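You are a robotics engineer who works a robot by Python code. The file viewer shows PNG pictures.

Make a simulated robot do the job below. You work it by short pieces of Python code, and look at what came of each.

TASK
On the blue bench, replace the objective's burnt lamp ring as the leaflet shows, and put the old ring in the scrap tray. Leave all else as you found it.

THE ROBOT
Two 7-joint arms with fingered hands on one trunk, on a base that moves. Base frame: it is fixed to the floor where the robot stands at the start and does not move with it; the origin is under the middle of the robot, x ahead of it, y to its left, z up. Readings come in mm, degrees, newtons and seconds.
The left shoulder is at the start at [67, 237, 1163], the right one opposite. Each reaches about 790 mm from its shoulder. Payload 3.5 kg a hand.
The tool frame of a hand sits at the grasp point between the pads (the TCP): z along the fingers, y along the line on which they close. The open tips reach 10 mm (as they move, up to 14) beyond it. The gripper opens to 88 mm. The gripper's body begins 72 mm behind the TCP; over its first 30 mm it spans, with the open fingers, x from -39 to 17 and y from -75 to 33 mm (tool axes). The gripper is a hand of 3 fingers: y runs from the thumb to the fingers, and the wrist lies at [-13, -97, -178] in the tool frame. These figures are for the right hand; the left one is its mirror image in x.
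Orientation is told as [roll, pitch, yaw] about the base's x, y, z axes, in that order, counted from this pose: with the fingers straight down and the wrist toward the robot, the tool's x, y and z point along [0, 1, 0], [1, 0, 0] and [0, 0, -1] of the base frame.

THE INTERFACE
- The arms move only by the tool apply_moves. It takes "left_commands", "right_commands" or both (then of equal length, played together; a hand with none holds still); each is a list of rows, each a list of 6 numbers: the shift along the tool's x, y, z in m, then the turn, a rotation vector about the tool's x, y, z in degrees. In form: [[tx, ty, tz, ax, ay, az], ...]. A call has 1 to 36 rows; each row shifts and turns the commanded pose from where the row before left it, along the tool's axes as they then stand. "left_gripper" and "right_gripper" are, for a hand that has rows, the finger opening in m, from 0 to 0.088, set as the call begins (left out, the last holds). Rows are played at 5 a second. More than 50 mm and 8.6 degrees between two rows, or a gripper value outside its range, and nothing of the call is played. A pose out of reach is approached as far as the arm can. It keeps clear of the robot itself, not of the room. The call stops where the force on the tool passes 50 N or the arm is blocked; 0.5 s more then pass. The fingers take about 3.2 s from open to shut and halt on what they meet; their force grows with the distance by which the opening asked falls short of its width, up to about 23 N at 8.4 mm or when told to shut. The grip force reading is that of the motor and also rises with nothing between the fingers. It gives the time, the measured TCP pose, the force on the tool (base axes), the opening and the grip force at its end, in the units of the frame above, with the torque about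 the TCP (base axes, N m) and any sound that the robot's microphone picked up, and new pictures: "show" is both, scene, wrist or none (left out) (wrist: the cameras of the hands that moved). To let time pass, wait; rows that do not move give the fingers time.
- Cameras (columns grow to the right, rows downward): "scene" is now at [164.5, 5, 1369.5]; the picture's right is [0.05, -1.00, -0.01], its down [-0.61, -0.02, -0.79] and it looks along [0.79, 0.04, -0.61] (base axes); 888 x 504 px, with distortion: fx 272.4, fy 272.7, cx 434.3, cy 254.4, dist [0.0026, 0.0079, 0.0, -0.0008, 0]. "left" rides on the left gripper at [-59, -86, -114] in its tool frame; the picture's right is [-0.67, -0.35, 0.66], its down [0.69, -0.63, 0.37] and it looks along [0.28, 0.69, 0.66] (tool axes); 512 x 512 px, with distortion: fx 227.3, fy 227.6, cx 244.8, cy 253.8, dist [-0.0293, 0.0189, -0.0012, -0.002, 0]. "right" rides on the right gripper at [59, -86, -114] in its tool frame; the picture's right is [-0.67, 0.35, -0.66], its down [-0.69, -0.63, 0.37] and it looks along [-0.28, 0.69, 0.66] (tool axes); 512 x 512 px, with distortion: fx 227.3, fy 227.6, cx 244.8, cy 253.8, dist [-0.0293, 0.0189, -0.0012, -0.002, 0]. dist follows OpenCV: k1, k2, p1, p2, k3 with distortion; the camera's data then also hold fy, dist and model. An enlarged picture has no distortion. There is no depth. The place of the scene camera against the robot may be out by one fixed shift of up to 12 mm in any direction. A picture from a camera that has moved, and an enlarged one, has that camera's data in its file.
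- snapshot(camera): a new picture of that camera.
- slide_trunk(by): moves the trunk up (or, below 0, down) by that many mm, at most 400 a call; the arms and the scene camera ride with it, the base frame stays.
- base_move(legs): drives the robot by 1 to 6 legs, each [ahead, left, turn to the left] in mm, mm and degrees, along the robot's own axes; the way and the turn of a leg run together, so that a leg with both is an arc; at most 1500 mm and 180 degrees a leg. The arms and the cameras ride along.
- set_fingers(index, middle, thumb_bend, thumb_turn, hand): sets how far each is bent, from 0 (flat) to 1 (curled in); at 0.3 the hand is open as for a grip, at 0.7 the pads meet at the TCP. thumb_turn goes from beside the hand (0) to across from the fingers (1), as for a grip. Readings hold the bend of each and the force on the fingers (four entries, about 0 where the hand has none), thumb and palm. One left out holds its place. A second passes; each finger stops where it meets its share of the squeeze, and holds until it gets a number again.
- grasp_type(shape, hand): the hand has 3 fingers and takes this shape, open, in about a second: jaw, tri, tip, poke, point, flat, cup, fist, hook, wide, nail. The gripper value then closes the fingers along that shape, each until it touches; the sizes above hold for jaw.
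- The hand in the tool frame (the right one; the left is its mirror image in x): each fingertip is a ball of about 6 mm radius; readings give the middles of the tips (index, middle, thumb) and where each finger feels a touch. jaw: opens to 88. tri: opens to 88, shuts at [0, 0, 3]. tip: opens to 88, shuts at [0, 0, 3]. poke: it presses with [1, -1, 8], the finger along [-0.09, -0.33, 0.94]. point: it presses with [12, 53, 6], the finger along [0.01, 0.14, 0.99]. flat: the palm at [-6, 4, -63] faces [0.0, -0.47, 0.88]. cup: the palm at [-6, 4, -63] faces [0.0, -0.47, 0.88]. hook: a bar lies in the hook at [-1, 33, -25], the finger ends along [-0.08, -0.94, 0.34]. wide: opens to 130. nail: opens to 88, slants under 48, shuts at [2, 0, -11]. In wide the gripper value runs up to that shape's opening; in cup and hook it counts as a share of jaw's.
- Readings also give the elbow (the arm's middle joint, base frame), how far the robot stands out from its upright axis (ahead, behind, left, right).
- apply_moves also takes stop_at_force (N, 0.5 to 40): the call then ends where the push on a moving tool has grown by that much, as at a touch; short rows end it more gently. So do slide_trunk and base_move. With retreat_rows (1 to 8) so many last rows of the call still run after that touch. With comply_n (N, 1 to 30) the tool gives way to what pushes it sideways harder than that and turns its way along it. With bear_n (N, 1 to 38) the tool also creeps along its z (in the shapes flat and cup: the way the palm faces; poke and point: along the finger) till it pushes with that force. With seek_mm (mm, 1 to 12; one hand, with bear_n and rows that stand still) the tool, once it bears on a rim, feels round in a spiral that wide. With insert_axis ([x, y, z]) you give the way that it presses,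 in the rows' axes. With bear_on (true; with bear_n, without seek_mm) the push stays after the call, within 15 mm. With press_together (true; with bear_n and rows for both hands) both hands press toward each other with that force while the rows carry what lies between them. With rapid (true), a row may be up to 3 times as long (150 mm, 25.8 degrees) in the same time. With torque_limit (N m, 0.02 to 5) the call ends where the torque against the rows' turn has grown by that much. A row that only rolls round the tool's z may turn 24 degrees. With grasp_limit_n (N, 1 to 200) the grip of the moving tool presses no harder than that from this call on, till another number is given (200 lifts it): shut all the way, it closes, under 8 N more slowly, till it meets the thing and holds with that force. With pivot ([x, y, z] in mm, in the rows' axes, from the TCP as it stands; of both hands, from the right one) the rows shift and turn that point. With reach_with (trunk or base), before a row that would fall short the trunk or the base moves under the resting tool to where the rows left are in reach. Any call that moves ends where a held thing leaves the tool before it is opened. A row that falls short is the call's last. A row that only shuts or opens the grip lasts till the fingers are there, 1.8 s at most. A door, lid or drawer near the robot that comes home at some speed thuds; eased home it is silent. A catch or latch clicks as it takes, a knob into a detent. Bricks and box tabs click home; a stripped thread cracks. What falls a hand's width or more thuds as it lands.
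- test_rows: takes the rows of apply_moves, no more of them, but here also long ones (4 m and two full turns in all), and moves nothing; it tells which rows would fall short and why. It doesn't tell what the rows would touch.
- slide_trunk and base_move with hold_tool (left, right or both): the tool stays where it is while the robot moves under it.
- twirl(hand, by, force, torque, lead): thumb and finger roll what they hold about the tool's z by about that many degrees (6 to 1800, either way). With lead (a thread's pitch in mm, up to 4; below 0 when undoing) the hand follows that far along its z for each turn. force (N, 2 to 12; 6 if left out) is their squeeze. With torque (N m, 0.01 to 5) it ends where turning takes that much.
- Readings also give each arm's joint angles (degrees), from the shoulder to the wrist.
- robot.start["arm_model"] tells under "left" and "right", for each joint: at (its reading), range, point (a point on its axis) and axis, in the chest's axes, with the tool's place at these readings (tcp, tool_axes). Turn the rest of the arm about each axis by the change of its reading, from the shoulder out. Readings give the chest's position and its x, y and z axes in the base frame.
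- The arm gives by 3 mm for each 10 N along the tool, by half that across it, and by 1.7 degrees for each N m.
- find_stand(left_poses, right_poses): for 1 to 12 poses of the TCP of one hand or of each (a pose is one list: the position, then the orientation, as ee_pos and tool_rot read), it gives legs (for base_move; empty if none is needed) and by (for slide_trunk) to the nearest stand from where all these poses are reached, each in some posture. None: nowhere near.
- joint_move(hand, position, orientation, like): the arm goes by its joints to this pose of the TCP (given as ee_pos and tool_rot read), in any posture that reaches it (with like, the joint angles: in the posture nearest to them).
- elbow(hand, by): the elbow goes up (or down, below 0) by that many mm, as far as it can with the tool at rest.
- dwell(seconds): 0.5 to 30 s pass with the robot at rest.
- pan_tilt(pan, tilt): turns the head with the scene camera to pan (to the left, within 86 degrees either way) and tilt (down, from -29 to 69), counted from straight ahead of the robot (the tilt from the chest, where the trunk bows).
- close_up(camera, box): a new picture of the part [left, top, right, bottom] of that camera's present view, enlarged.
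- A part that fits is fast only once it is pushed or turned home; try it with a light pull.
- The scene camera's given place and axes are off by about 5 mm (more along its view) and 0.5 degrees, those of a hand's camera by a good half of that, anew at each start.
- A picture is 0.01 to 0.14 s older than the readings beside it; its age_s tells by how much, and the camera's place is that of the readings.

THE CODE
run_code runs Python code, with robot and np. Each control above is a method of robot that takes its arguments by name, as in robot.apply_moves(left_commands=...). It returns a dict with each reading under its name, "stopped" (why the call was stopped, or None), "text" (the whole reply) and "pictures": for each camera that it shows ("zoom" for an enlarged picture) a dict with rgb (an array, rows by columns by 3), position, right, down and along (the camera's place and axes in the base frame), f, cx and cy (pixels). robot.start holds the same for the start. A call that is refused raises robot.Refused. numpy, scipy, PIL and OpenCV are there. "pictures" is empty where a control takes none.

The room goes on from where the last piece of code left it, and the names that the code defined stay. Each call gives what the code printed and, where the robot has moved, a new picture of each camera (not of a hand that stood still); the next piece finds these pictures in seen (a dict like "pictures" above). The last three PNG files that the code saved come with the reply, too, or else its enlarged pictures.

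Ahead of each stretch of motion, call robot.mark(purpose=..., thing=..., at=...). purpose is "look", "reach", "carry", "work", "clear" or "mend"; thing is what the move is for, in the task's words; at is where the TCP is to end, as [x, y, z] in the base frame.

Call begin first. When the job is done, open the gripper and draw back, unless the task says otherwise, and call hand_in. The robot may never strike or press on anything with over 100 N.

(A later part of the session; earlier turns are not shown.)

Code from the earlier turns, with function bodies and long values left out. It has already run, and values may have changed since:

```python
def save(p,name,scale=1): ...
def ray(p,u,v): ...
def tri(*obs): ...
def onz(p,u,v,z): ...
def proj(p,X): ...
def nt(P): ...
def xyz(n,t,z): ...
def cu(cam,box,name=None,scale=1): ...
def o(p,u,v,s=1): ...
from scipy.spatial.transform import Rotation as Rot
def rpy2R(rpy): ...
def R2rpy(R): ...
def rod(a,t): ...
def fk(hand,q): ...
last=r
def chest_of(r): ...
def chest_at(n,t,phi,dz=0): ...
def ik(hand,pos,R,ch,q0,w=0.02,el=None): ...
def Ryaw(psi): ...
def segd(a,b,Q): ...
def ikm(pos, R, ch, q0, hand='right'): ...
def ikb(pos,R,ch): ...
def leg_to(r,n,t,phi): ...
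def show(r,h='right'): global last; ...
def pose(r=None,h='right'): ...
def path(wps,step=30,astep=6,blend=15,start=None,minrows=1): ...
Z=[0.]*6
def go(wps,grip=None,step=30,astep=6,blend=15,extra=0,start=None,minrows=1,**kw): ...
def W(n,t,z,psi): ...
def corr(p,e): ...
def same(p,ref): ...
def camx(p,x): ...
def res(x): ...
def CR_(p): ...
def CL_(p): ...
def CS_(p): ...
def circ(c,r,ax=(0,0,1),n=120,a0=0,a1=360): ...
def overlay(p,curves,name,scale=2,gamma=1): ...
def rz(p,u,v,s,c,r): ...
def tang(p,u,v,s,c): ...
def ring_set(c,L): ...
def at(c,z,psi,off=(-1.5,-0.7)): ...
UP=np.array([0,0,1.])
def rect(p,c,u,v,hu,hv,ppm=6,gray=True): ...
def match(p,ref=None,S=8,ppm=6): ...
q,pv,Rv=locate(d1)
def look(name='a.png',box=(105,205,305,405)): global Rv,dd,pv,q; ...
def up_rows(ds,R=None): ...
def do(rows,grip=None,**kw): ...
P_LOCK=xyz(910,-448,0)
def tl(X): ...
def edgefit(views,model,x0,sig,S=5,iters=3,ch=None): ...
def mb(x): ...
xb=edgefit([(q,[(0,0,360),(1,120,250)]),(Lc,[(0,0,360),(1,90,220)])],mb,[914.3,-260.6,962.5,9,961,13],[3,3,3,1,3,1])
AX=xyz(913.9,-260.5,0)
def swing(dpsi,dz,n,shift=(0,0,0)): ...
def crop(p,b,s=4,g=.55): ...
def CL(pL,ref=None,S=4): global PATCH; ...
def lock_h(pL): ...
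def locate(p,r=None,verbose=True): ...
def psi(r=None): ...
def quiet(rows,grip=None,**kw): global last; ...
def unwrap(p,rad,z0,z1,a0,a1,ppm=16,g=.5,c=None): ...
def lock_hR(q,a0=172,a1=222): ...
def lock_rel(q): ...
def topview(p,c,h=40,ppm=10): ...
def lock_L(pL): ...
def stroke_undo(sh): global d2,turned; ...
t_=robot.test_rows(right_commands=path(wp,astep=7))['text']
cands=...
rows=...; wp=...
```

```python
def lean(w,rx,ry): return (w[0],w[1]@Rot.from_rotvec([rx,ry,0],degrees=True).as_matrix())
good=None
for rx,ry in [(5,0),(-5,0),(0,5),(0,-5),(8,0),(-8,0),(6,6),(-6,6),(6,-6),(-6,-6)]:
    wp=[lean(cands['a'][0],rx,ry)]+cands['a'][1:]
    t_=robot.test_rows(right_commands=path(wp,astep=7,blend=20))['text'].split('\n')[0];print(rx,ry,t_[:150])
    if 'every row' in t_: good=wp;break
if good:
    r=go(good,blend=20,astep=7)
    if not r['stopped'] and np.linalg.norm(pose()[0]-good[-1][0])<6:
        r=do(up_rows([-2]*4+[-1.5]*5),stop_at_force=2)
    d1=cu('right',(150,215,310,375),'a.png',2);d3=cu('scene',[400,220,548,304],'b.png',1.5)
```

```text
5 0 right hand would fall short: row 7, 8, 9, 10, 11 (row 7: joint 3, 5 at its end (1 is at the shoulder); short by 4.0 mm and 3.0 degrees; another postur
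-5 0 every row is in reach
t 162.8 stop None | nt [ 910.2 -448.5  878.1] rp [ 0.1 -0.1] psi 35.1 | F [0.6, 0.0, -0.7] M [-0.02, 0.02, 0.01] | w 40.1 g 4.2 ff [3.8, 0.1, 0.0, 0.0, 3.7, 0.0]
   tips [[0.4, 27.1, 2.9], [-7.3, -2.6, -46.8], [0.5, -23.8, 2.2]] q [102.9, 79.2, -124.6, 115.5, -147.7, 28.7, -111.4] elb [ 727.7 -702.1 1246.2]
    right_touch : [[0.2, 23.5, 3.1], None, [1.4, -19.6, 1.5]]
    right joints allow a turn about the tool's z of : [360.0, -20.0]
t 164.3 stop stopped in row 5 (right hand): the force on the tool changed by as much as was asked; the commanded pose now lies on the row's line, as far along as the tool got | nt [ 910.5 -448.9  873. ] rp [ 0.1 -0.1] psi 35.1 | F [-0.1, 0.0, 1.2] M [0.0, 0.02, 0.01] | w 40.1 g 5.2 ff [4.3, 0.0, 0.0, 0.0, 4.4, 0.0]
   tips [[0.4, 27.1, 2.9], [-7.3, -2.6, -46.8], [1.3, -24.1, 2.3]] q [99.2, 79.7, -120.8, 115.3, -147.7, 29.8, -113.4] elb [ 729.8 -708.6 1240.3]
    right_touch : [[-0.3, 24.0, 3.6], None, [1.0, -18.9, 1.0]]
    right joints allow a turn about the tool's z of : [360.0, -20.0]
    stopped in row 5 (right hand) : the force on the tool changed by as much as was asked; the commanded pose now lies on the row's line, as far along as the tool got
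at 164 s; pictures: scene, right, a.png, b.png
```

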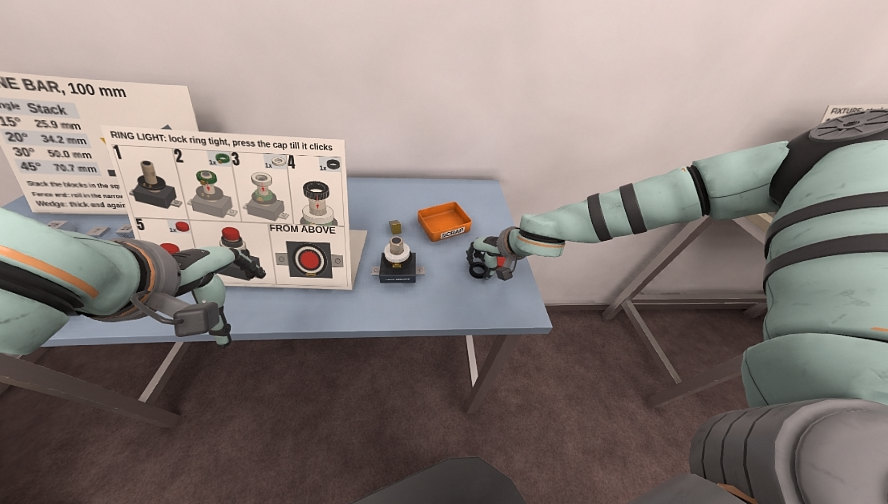

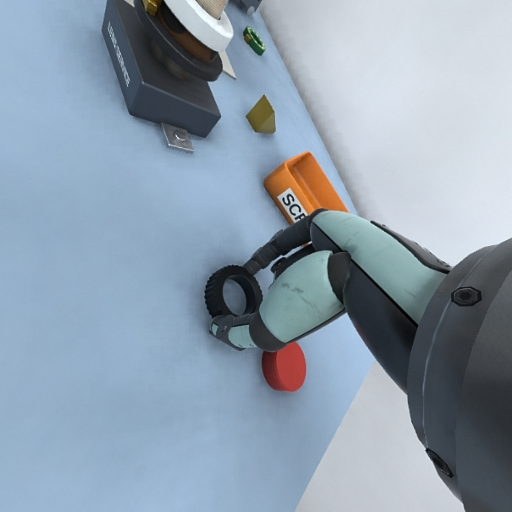

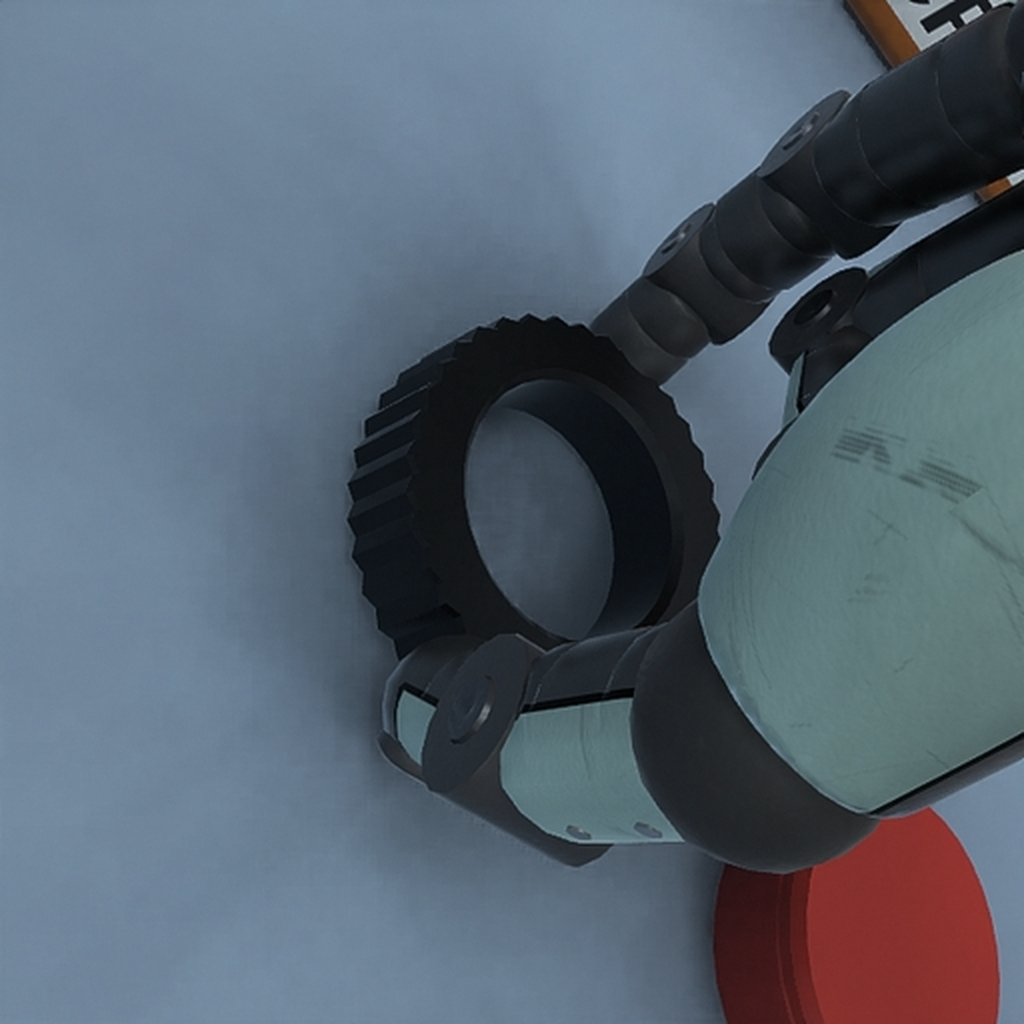

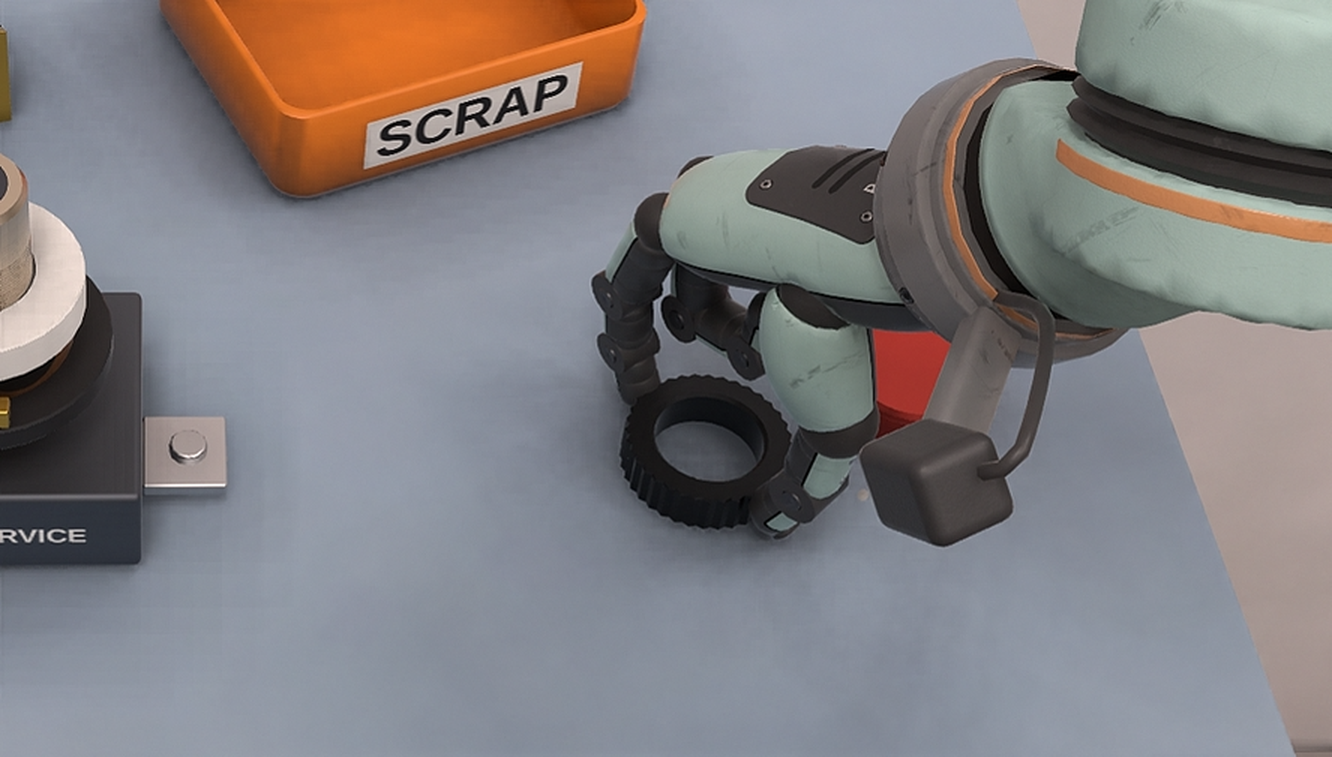

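```python
LOCK_DROP=pose();lock_drop_pic=d1
robot.mark(purpose='clear',thing='lock ring',at=list(at(P_LOCK,910,35)[0]))
r=quiet([Z],grip=54)
robot.mark(purpose='reach',thing='white diffuser ring',at=list(at(AX,933,40)[0]))
def tgo(wp,**kw):
    rows=path(wp,kw.get('step',30),kw.get('astep',6),kw.get('blend',15),kw.get('start'))
    t_=robot.test_rows(right_commands=rows)['text'].split('\n')[0]
    if 'every row' not in t_: raise RuntimeError(t_)
    return go(wp,**kw)
r=tgo([at(P_LOCK,935,35,(0,0)),at(xyz(914,-345,0),984,38),at(AX,980,40,(-1.5,0))],grip=88,blend=20)
r=robot.grasp_type(shape='jaw',hand='right');show(r)
d1=look();d2=cu('left',[275,45,405,175],'b.png',2);d3=cu('scene',[400,220,548,304],'c.png',1.5)
Lc=CL(d2)
def md(x): return [(xyz(x[0],x[1],x[2]),x[4],UP),(xyz(x[0],x[1],x[3]),x[4],UP)]
xd=edgefit([(q,[(0,130,230),(1,140,230)]),(Lc,[(0,90,220),(1,90,215),(0,250,290)])],md,[913.9,-260.5,933.5,924,27],[3,3,3,3,1],S=3)
```

```text
t 165.5  [ 910.5 -448.9  872.5] psi 35.1 F [-0.26, 0.04, 0.2] Mz -0.02 ff [0.0, 0.1, 0.0, 0.1, 0.0, 0.0]  
t 168.2 stop None | nt [ 912.4 -258.4  979.4] rp [-0.3  0. ] psi 39.9 | F [0.8, -0.2, 0.7] M [0.01, 0.03, 0.0] | w 77.2 g 0.0 ff [0.0, 0.1, 0.0, 0.0, 0.1, 0.1]
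   tips [[-0.3, 48.3, 2.0], [-7.9, -3.2, -39.9], [-0.6, -49.6, 0.8]] q [115.5, 55.4, -112.6, 105.1, -120.9, 43.3, -125.4] elb [ 765.9 -573.2 1288.3]
    right joints allow a turn about the tool's z of : [170.0, -20.0]
t 169.1 stop None | nt [ 912.7 -258.2  979. ] rp [-0.3  0. ] psi 39.9 | F [0.0, 0.0, 0.0] M [-0.02, 0.03, 0.0] | w 78.9 g 0.0 ff [0.0, 0.1, 0.1, 0.0, 0.0, 0.1]
   tips [[5.0, 50.8, 2.2], [-9.1, 46.1, 4.4], [-0.6, -49.6, 0.8]] q [115.4, 55.3, -112.5, 105.1, -121.0, 43.3, -125.3] elb [ 765.9 -573.2 1288.3]
vis [ 912.2 -258.9  978.9] rpy [-0.25, -0.02, 39.85] minus reading [-0.5 -0.7 -0.1] n 10 rms 0.24
fit [ 913.95 -260.42  933.46  923.42   27.01] med res px 0.21 n 120
at 170 s; pictures: scene, right, a.png, b.png, c.png
```

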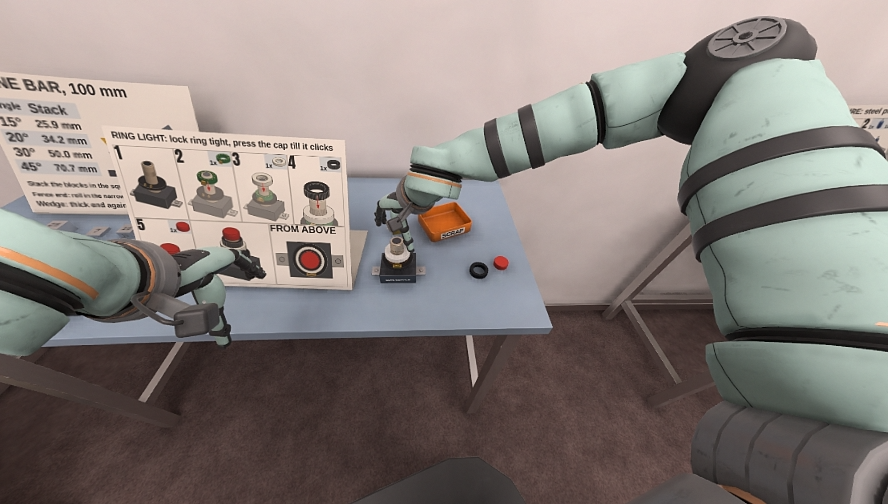

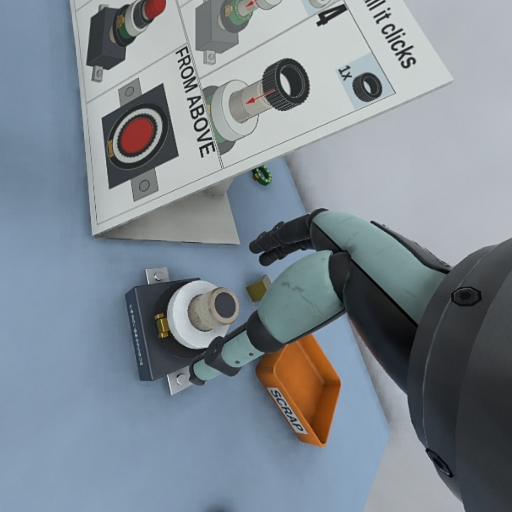

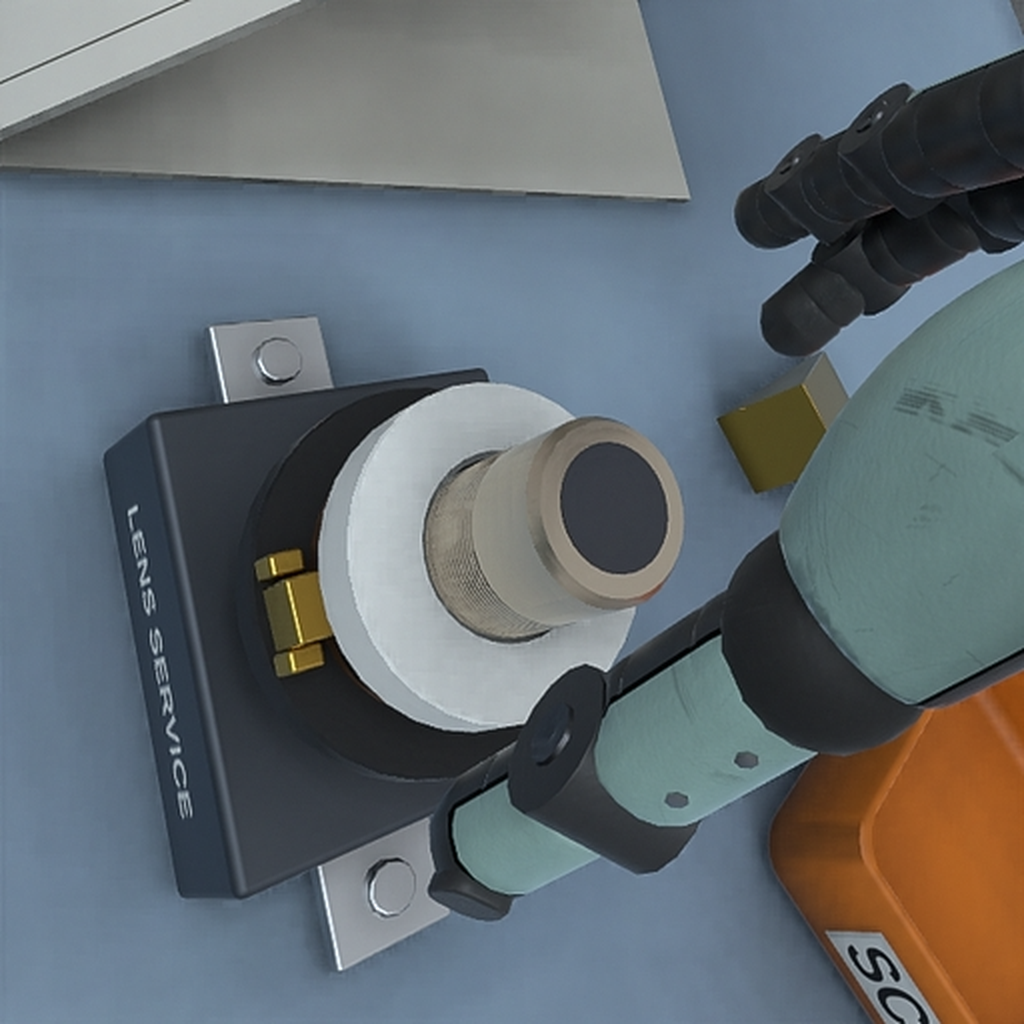

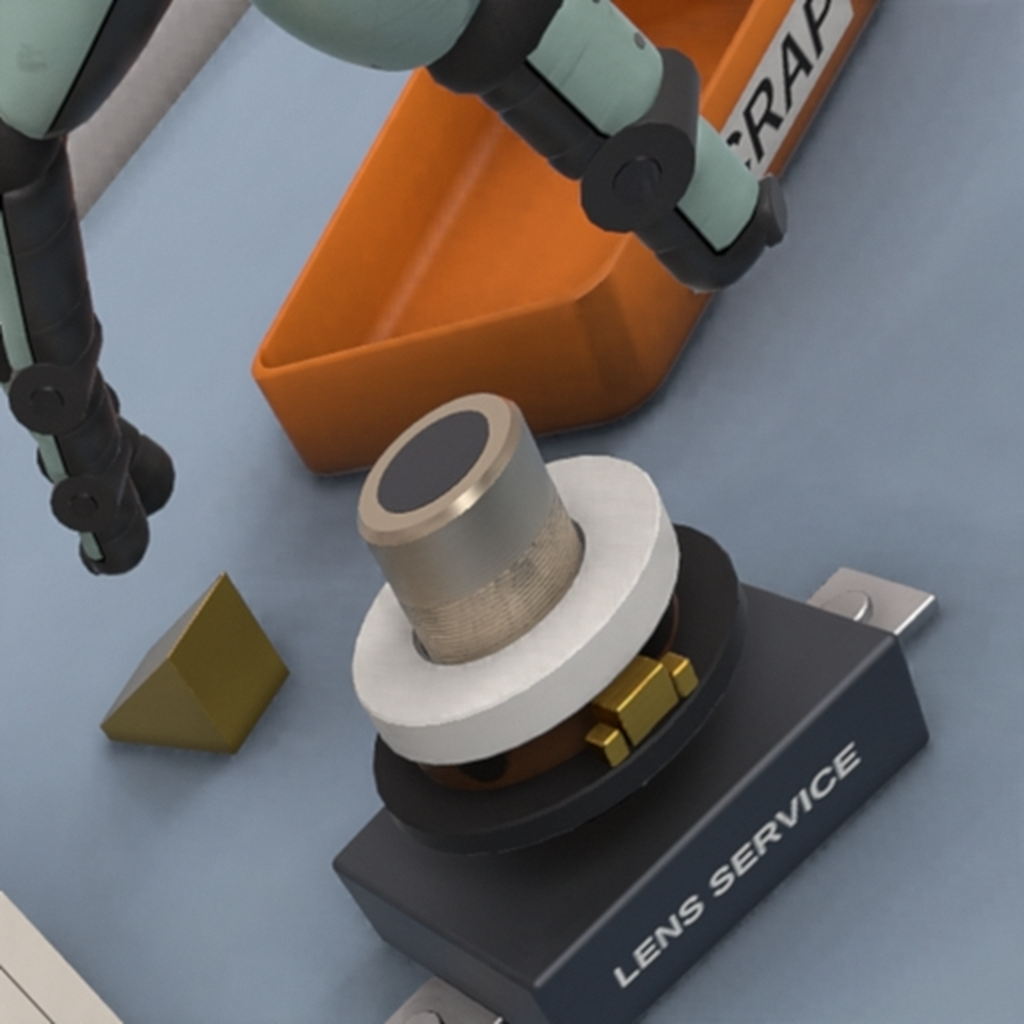

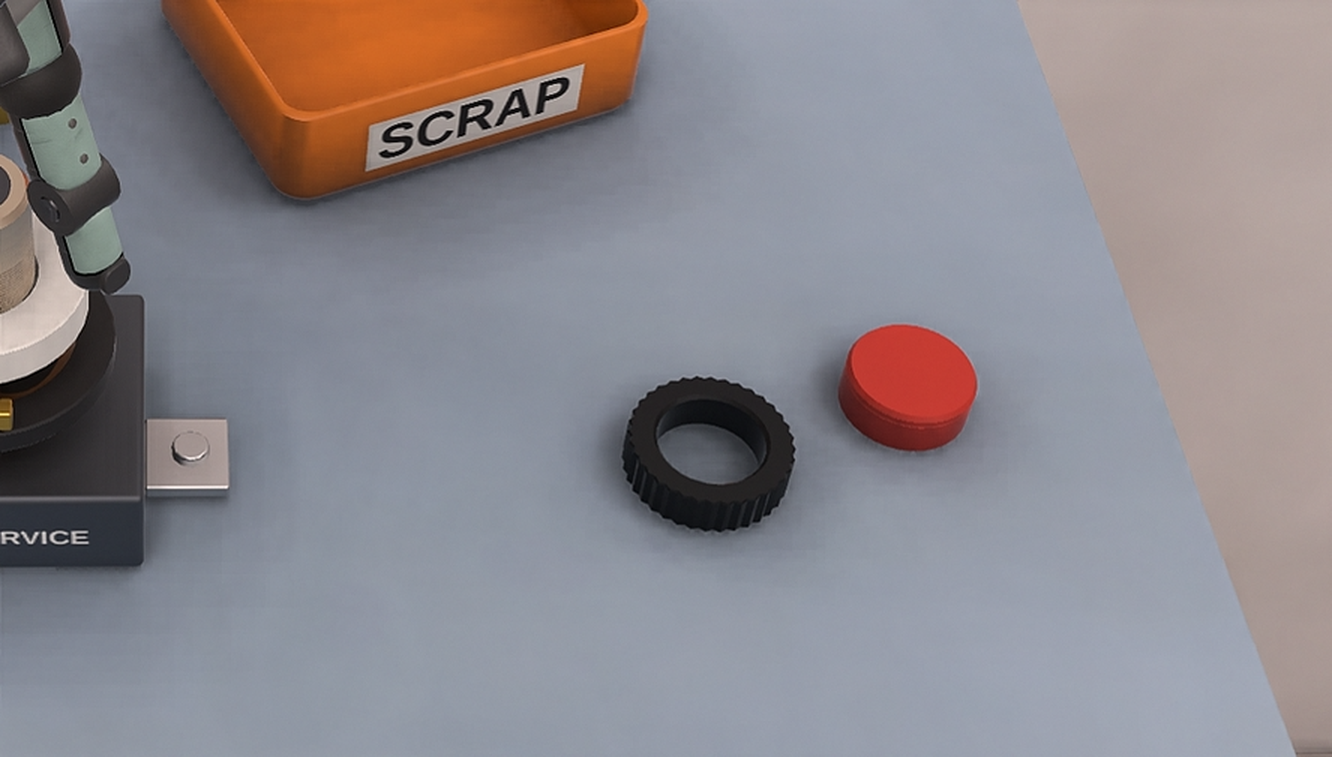

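```python
difL_home=Lc;difR_home=q
r=tgo([at(AX,932.2,40,(-1,0))],grip=64,start=(pv,Rv),step=15)
d1=look();print(tl(np.r_[AX[:2],928.5]))
e=tl(np.r_[AX[:2],928.5])
if abs(e[0]+1)<2.5 and abs(e[1])<2.5 and abs(e[2]-3.7)<2.2:
    r=do([Z],grip=0,grasp_limit_n=9)
    d1=look();print(tl(np.r_[AX[:2],928.5]))
d2=cu('left',[285,55,405,175],'b.png',2)
```

```text
t 173.8 stop None | nt [ 911.2 -259.3  932.7] rp [ 0.1 -0.1] psi 40.0 | F [-0.6, 0.4, 0.6] M [0.01, 0.01, -0.02] | w 64.3 g 0.1 ff [0.0, 0.0, 0.0, 0.0, 0.0, 0.0]
   tips [[4.9, 37.7, 3.0], [-9.4, 37.6, 3.2], [0.1, -38.3, 3.3]] q [109.2, 53.3, -112.4, 104.4, -130.5, 41.7, -118.0] elb [ 777.4 -567.3 1260.5]
    right joints allow a turn about the tool's z of : [170.0, -20.0]
vis [ 909.4 -260.9  935.4] rpy [0.17, 0.1, 40.02] minus reading [-1.9 -1.6  2.7] n 10 rms 0.61
[-2.6  3.7  6.9]
at 174 s; pictures: scene, right, a.png, b.png
```

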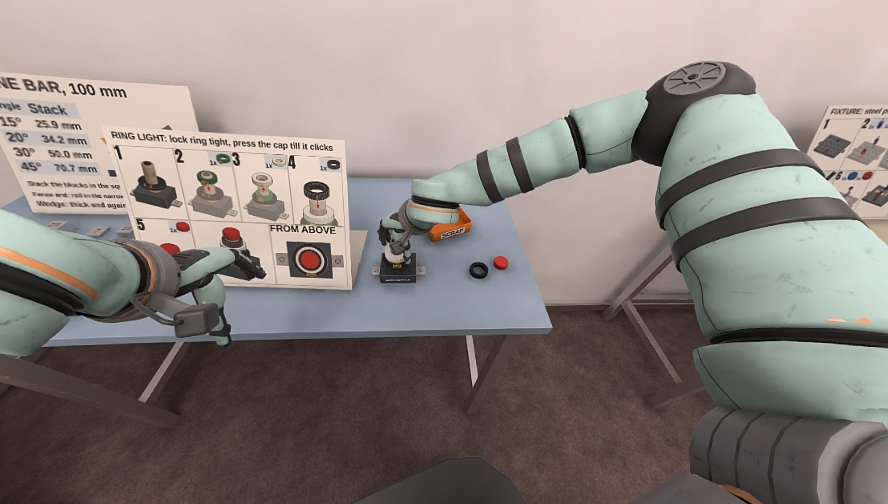

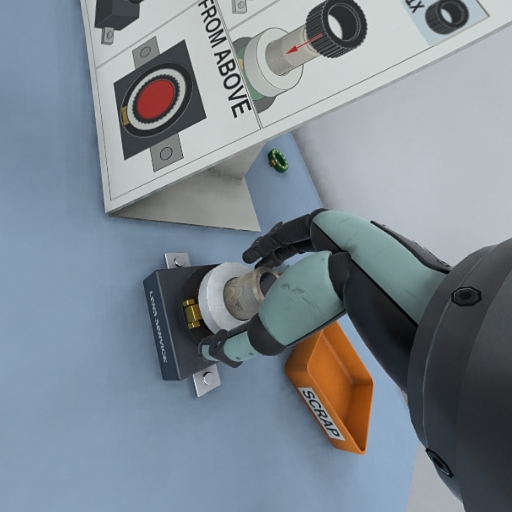

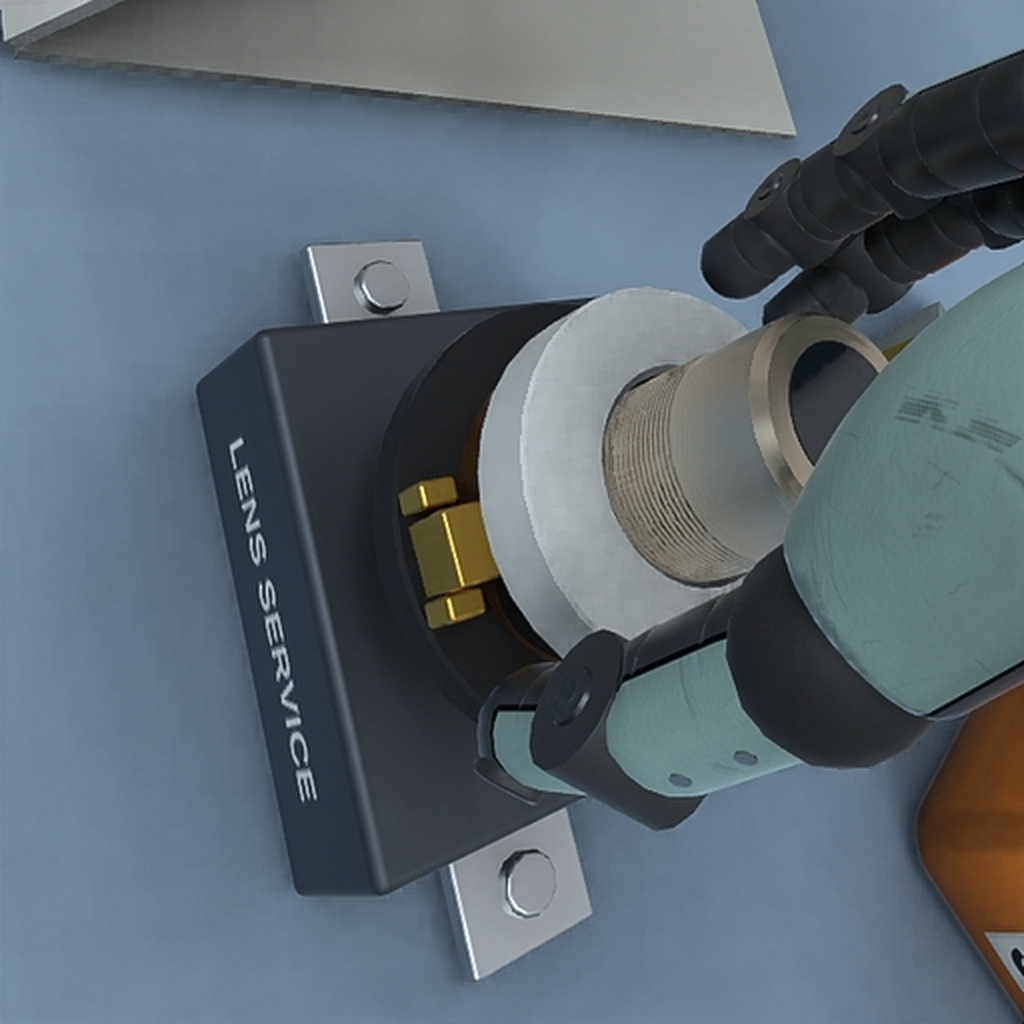

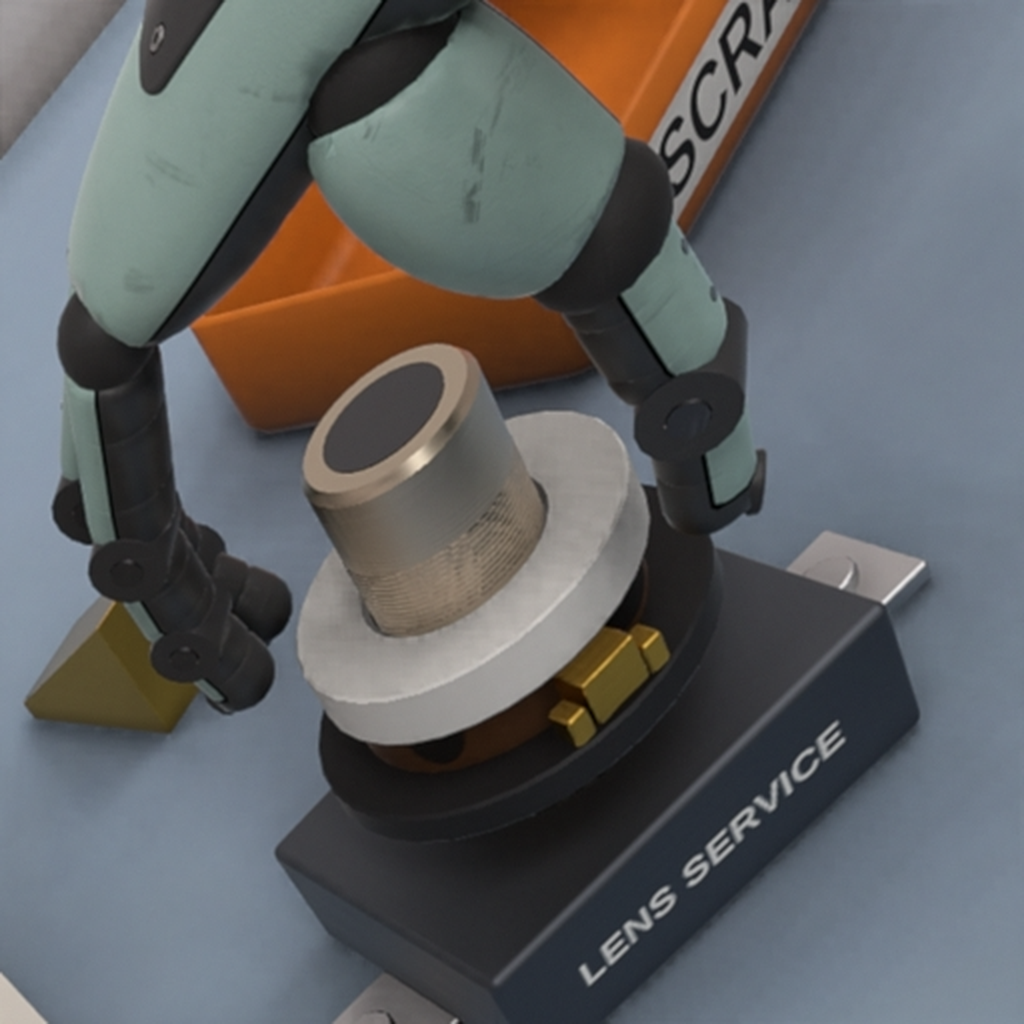

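```python
Lc=CL(d2);tp=np.array(last['right_fingertips'])
p0,R0_=pose()
for nm,(pp,RR) in dict(vis=(pv,Rv),read=(p0,R0_)).items():
    print(nm,((proj(Lc,pp+(RR@tp.T).T)+.5)*2).round())
print('seen',[(237,672),(254,603),(702,490)])
X,e=tri(o(q,737,260,2),o(Lc,237,672,2));print(nt(X),e,'tcp',nt(X-Rv@tp[0]))
ms=match(CR_(d1))
for c,u in ms: print(nt(c),(proj(q,c)[0]-u).round(1))
overlay(q,[circ(*c) for c in mb(xb)+md(xd)],'a.png')
```

```text
vis [[256. 666.]
 [277. 601.]
 [732. 479.]]
read [[250. 681.]
 [271. 616.]
 [719. 501.]]
seen [(237, 672), (254, 603), (702, 490)]
[ 936.3 -230.2  932.9] [0.5, 0.5] tcp [ 910.6 -258.2  936. ]
[ 902.8 -199.3  864. ] [ 0.1 -0. ]
[ 926.7 -199.   863.3] [-0.3  0.1]
[ 903.2 -322.4  865.5] [0.6 1.3]
[ 926.1 -322.2  865.5] [-0.1 -0.2]
[ 879.8 -222.   889. ] [ 0.9 -0.3]
[ 880.4 -300.4  889.3] [ 0.6 -0.1]
[ 914.6 -208.8  867.3] [ 0.2 -0.1]
[ 915.2 -312.6  867.3] [-0.4 -0.2]
[ 880. -245.  875.] [-1.3  0.4]
[ 880. -277.  875.] [-1.3 -0. ]
at 174 s; pictures: a.png
```

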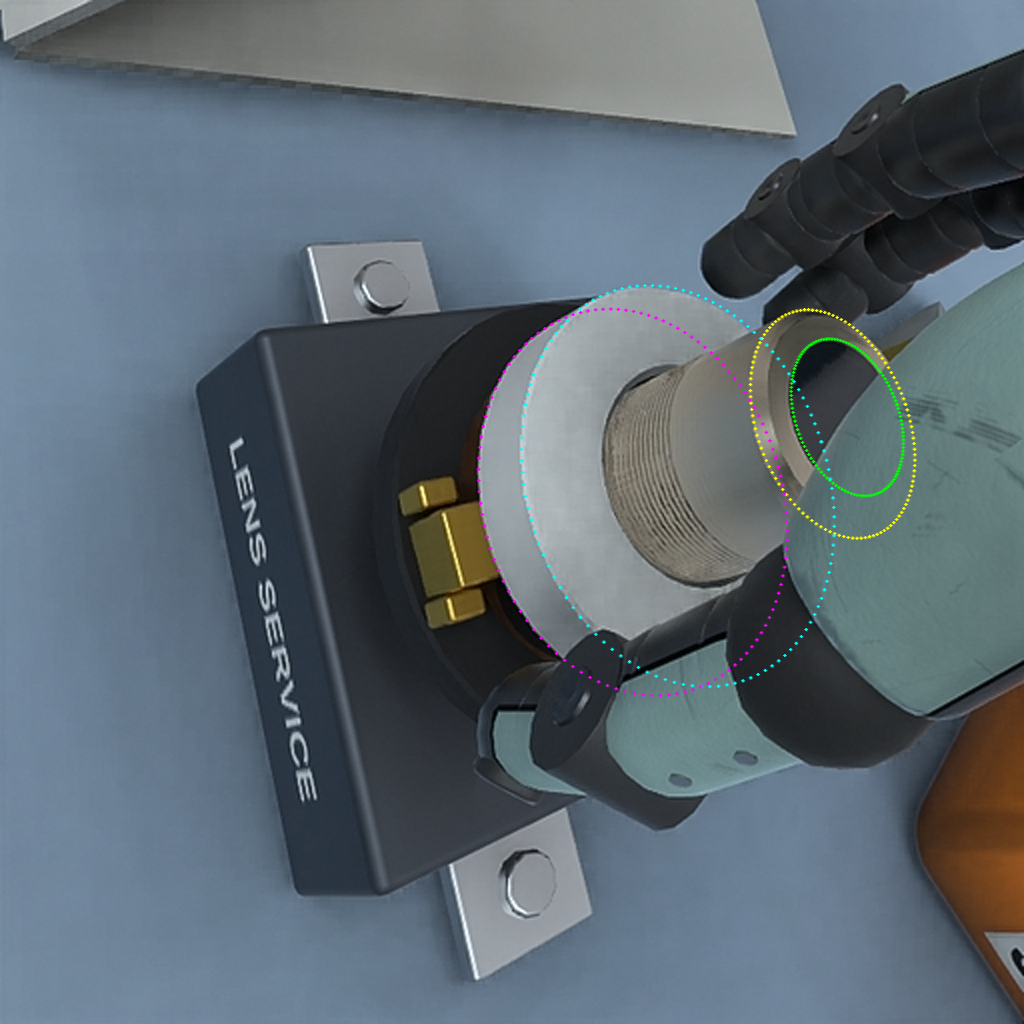

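```python
def shift_rows(dn,dt,dz,n=1):
    R=pose()[1];return [list(map(float,R.T@xyz(dn,dt,dz)/1000/n))+[0,0,0]]*n
r=do(shift_rows(1.5,-0.7,-1.5)+[Z]*4,grip=0,grasp_limit_n=9)
d1=look();print(tl(np.r_[AX[:2],928.5]))
d2=cu('left',[285,55,405,175],'b.png',2)
```

```text
t 175.8 stop None | nt [ 914.2 -258.2  932.6] rp [ 0.1 -0.2] psi 40.0 | F [-0.6, 2.3, -0.4] M [0.01, -0.03, 0.03] | w 46.2 g 9.0 ff [6.0, 3.8, 0.0, 0.1, 8.0, 0.0]
   tips [[4.2, 29.4, 3.2], [-9.9, 29.3, 3.0], [0.1, -30.3, 2.9]] q [108.9, 53.3, -112.4, 104.1, -130.5, 41.4, -118.2] elb [ 779.9 -571.5 1263. ]
    left_mean force : [0.1, 0.2, -0.04]
    right_mean force : [0.23, 1.01, -0.06]
    right_touch : [[4.4, 25.0, 2.9], [-9.2, 25.2, 3.1], [-0.5, -26.4, 3.2]]
    right joints allow a turn about the tool's z of : [170.0, -20.0]
vis [ 912.6 -258.8  932.9] rpy [0.16, -0.08, 39.99] minus reading [-1.7 -0.6  0.3] n 9 rms 0.5
[-2.1 -0.   4.4]
at 176 s; pictures: scene, right, a.png, b.png
```

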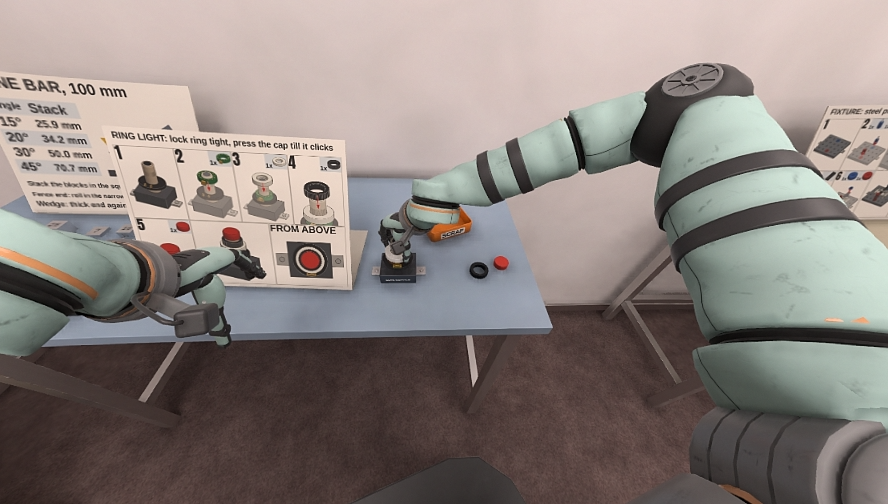

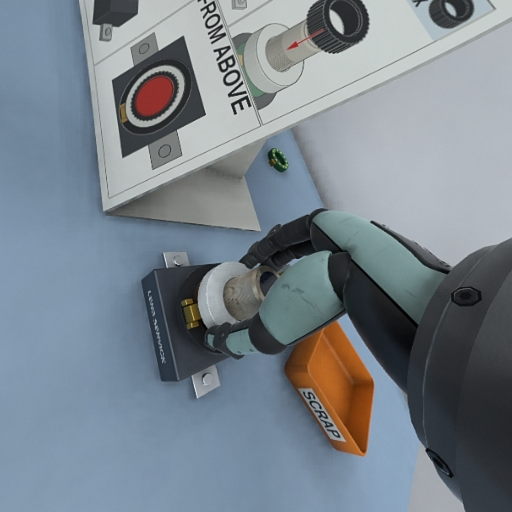

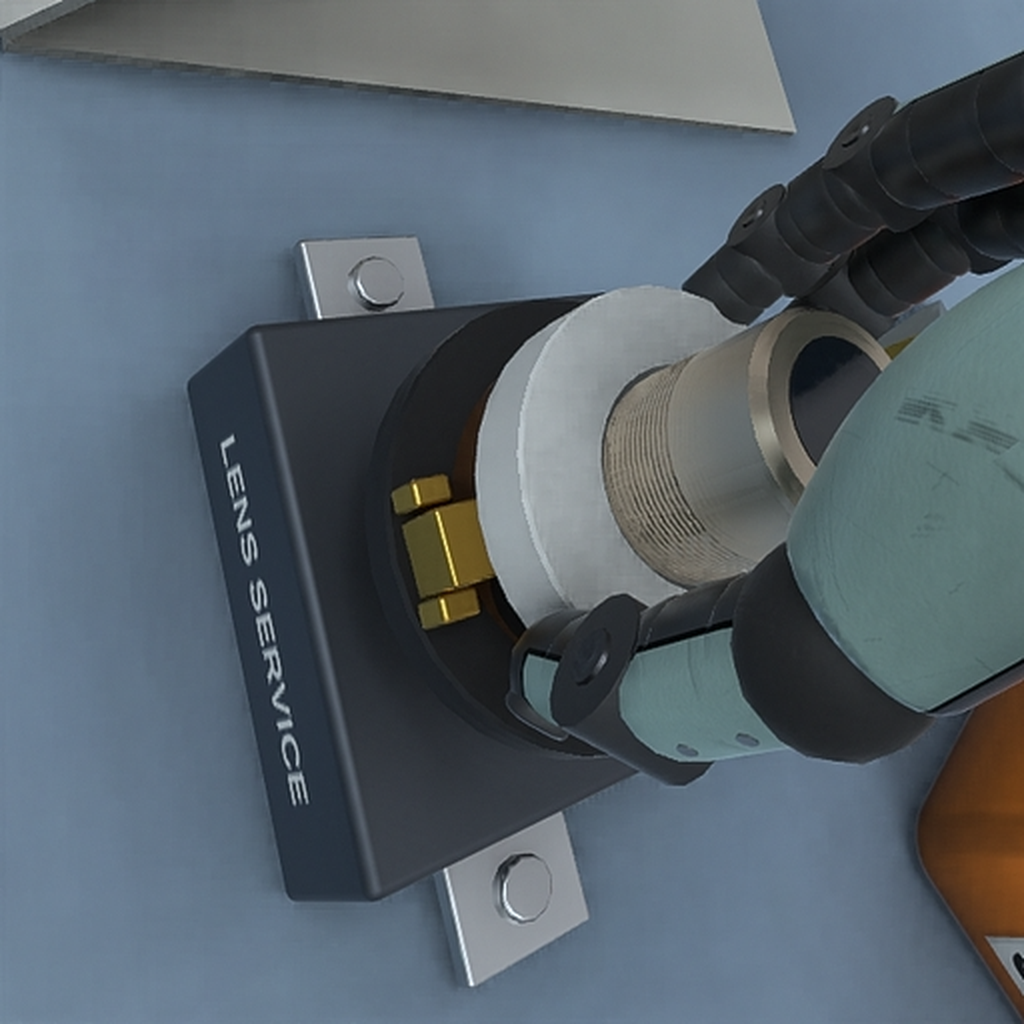

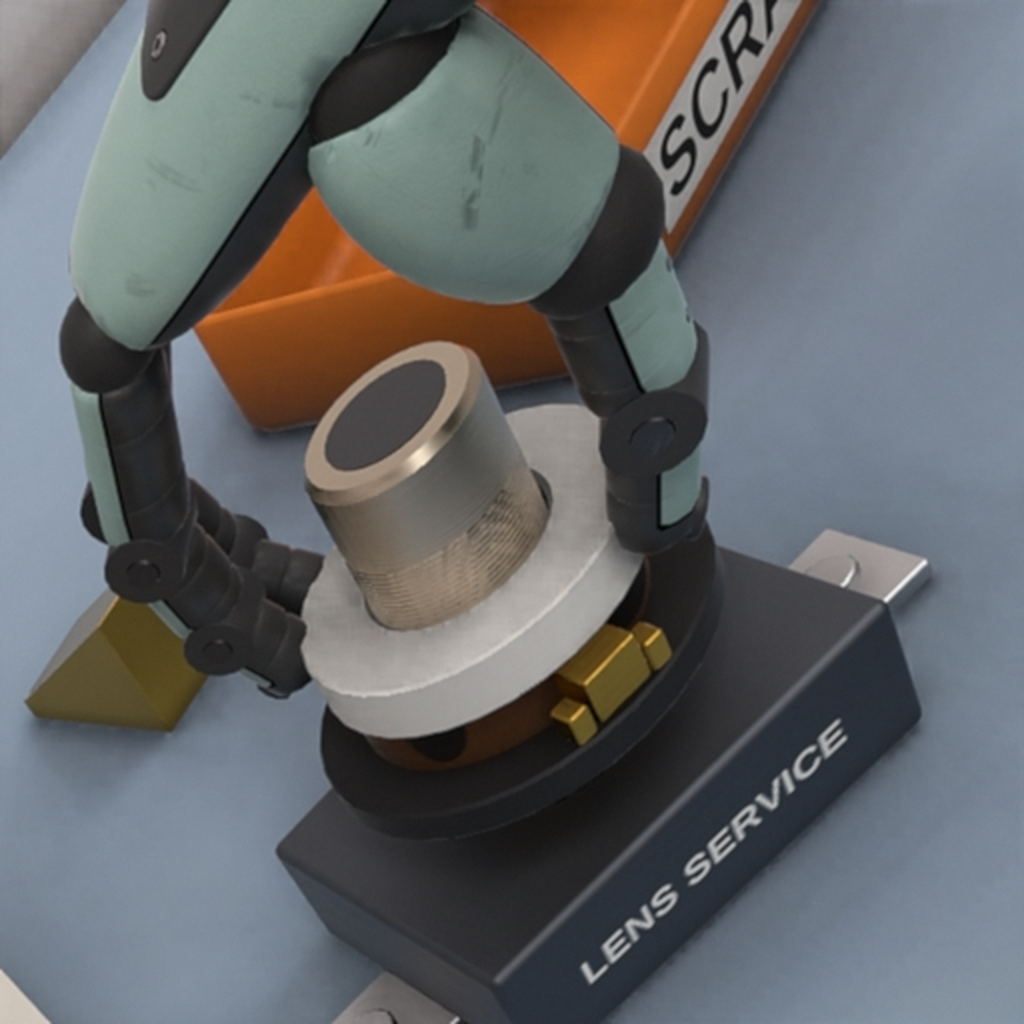

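```python
DIF_HOME=(pv.copy(),Rv.copy());dif_grip_pic=q
P_DIF=xyz(880,-378,0)
robot.mark(purpose='carry',thing='white diffuser ring',at=list(at(P_DIF,871,35)[0]))
rows=up_rows([2,3,4]+[5]*9);rows[0][1]+=0.0005
r=do(rows,stop_at_force=5)
d1=look();d2=cu('left',[275,45,405,175],'b.png',2)
if not r['stopped']:
    r=tgo([at(xyz(898,-345,0),986,38),at(P_DIF,935,35),at(P_DIF,880,35)],blend=16)
    r=do(up_rows([-2]*4+[-1.5]*5),stop_at_force=2)
    d3=cu('scene',[400,220,548,304],'c.png',1.5)
```

```text
t 178.8 stop None | nt [ 915.3 -261.   985.7] rp [ 0.1 -0.1] psi 40.0 | F [0.1, -0.7, 0.6] M [0.02, 0.0, -0.02] | w 46.1 g 8.3 ff [5.2, 3.6, 0.0, 0.0, 8.7, 0.0]
   tips [[5.3, 28.0, 2.7], [-9.9, 29.3, 3.0], [0.1, -30.3, 2.9]] q [115.6, 56.5, -112.1, 105.1, -119.6, 43.2, -127.0] elb [ 766.1 -582.6 1293.4]
    right_touch : [[3.8, 25.2, 2.8], [-8.2, 26.2, 3.4], [-0.3, -26.4, 3.7]]
    right joints allow a turn about the tool's z of : [170.0, -20.0]
vis [ 913.9 -262.2  986.2] rpy [0.12, -0.03, 39.95] minus reading [-1.4 -1.2  0.5] n 10 rms 0.09
t 180.9 stop None | nt [ 881.1 -377.9  880.5] rp [0.  0.3] psi 35.3 | F [1.1, -0.2, -0.6] M [0.01, 0.01, 0.01] | w 45.8 g 9.2 ff [5.1, 3.3, 0.1, 0.1, 8.3, 0.0]
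   tips [[5.3, 28.0, 2.7], [-9.5, 28.9, 2.9], [0.4, -31.6, 1.9]] q [99.6, 70.9, -115.5, 120.1, -153.5, 43.4, -107.1] elb [ 755.  -665.3 1233.1]
    right_touch : [[4.3, 25.6, 3.5], [-9.0, 24.9, 2.9], [-0.4, -27.7, 2.1]]
    right joints allow a turn about the tool's z of : [350.0, -160.0]
t 182.9 stop stopped in row 7 (right hand): the force on the tool changed by as much as was asked; the commanded pose now lies on the row's line, as far along as the tool got | nt [ 879.7 -376.8  870.3] rp [0.  0.2] psi 35.3 | F [0.4, 0.0, -0.6] M [-0.01, 0.01, -0.02] | w 45.8 g 9.2 ff [5.6, 3.5, 0.0, 0.0, 8.9, 0.0]
   tips [[5.3, 28.0, 2.7], [-8.9, 28.3, 3.5], [0.4, -31.6, 1.9]] q [97.7, 70.0, -114.9, 119.5, -155.6, 43.7, -105.9] elb [ 757.  -664.6 1226.9]
    right_touch : [[4.1, 25.2, 2.6], [-8.7, 24.1, 2.6], [0.1, -26.5, 1.9]]
    right joints allow a turn about the tool's z of : [350.0, -40.0]
    stopped in row 7 (right hand) : the force on the tool changed by as much as was asked; the commanded pose now lies on the row's line, as far along as the tool got
at 183 s; pictures: scene, right, a.png, b.png, c.png
```

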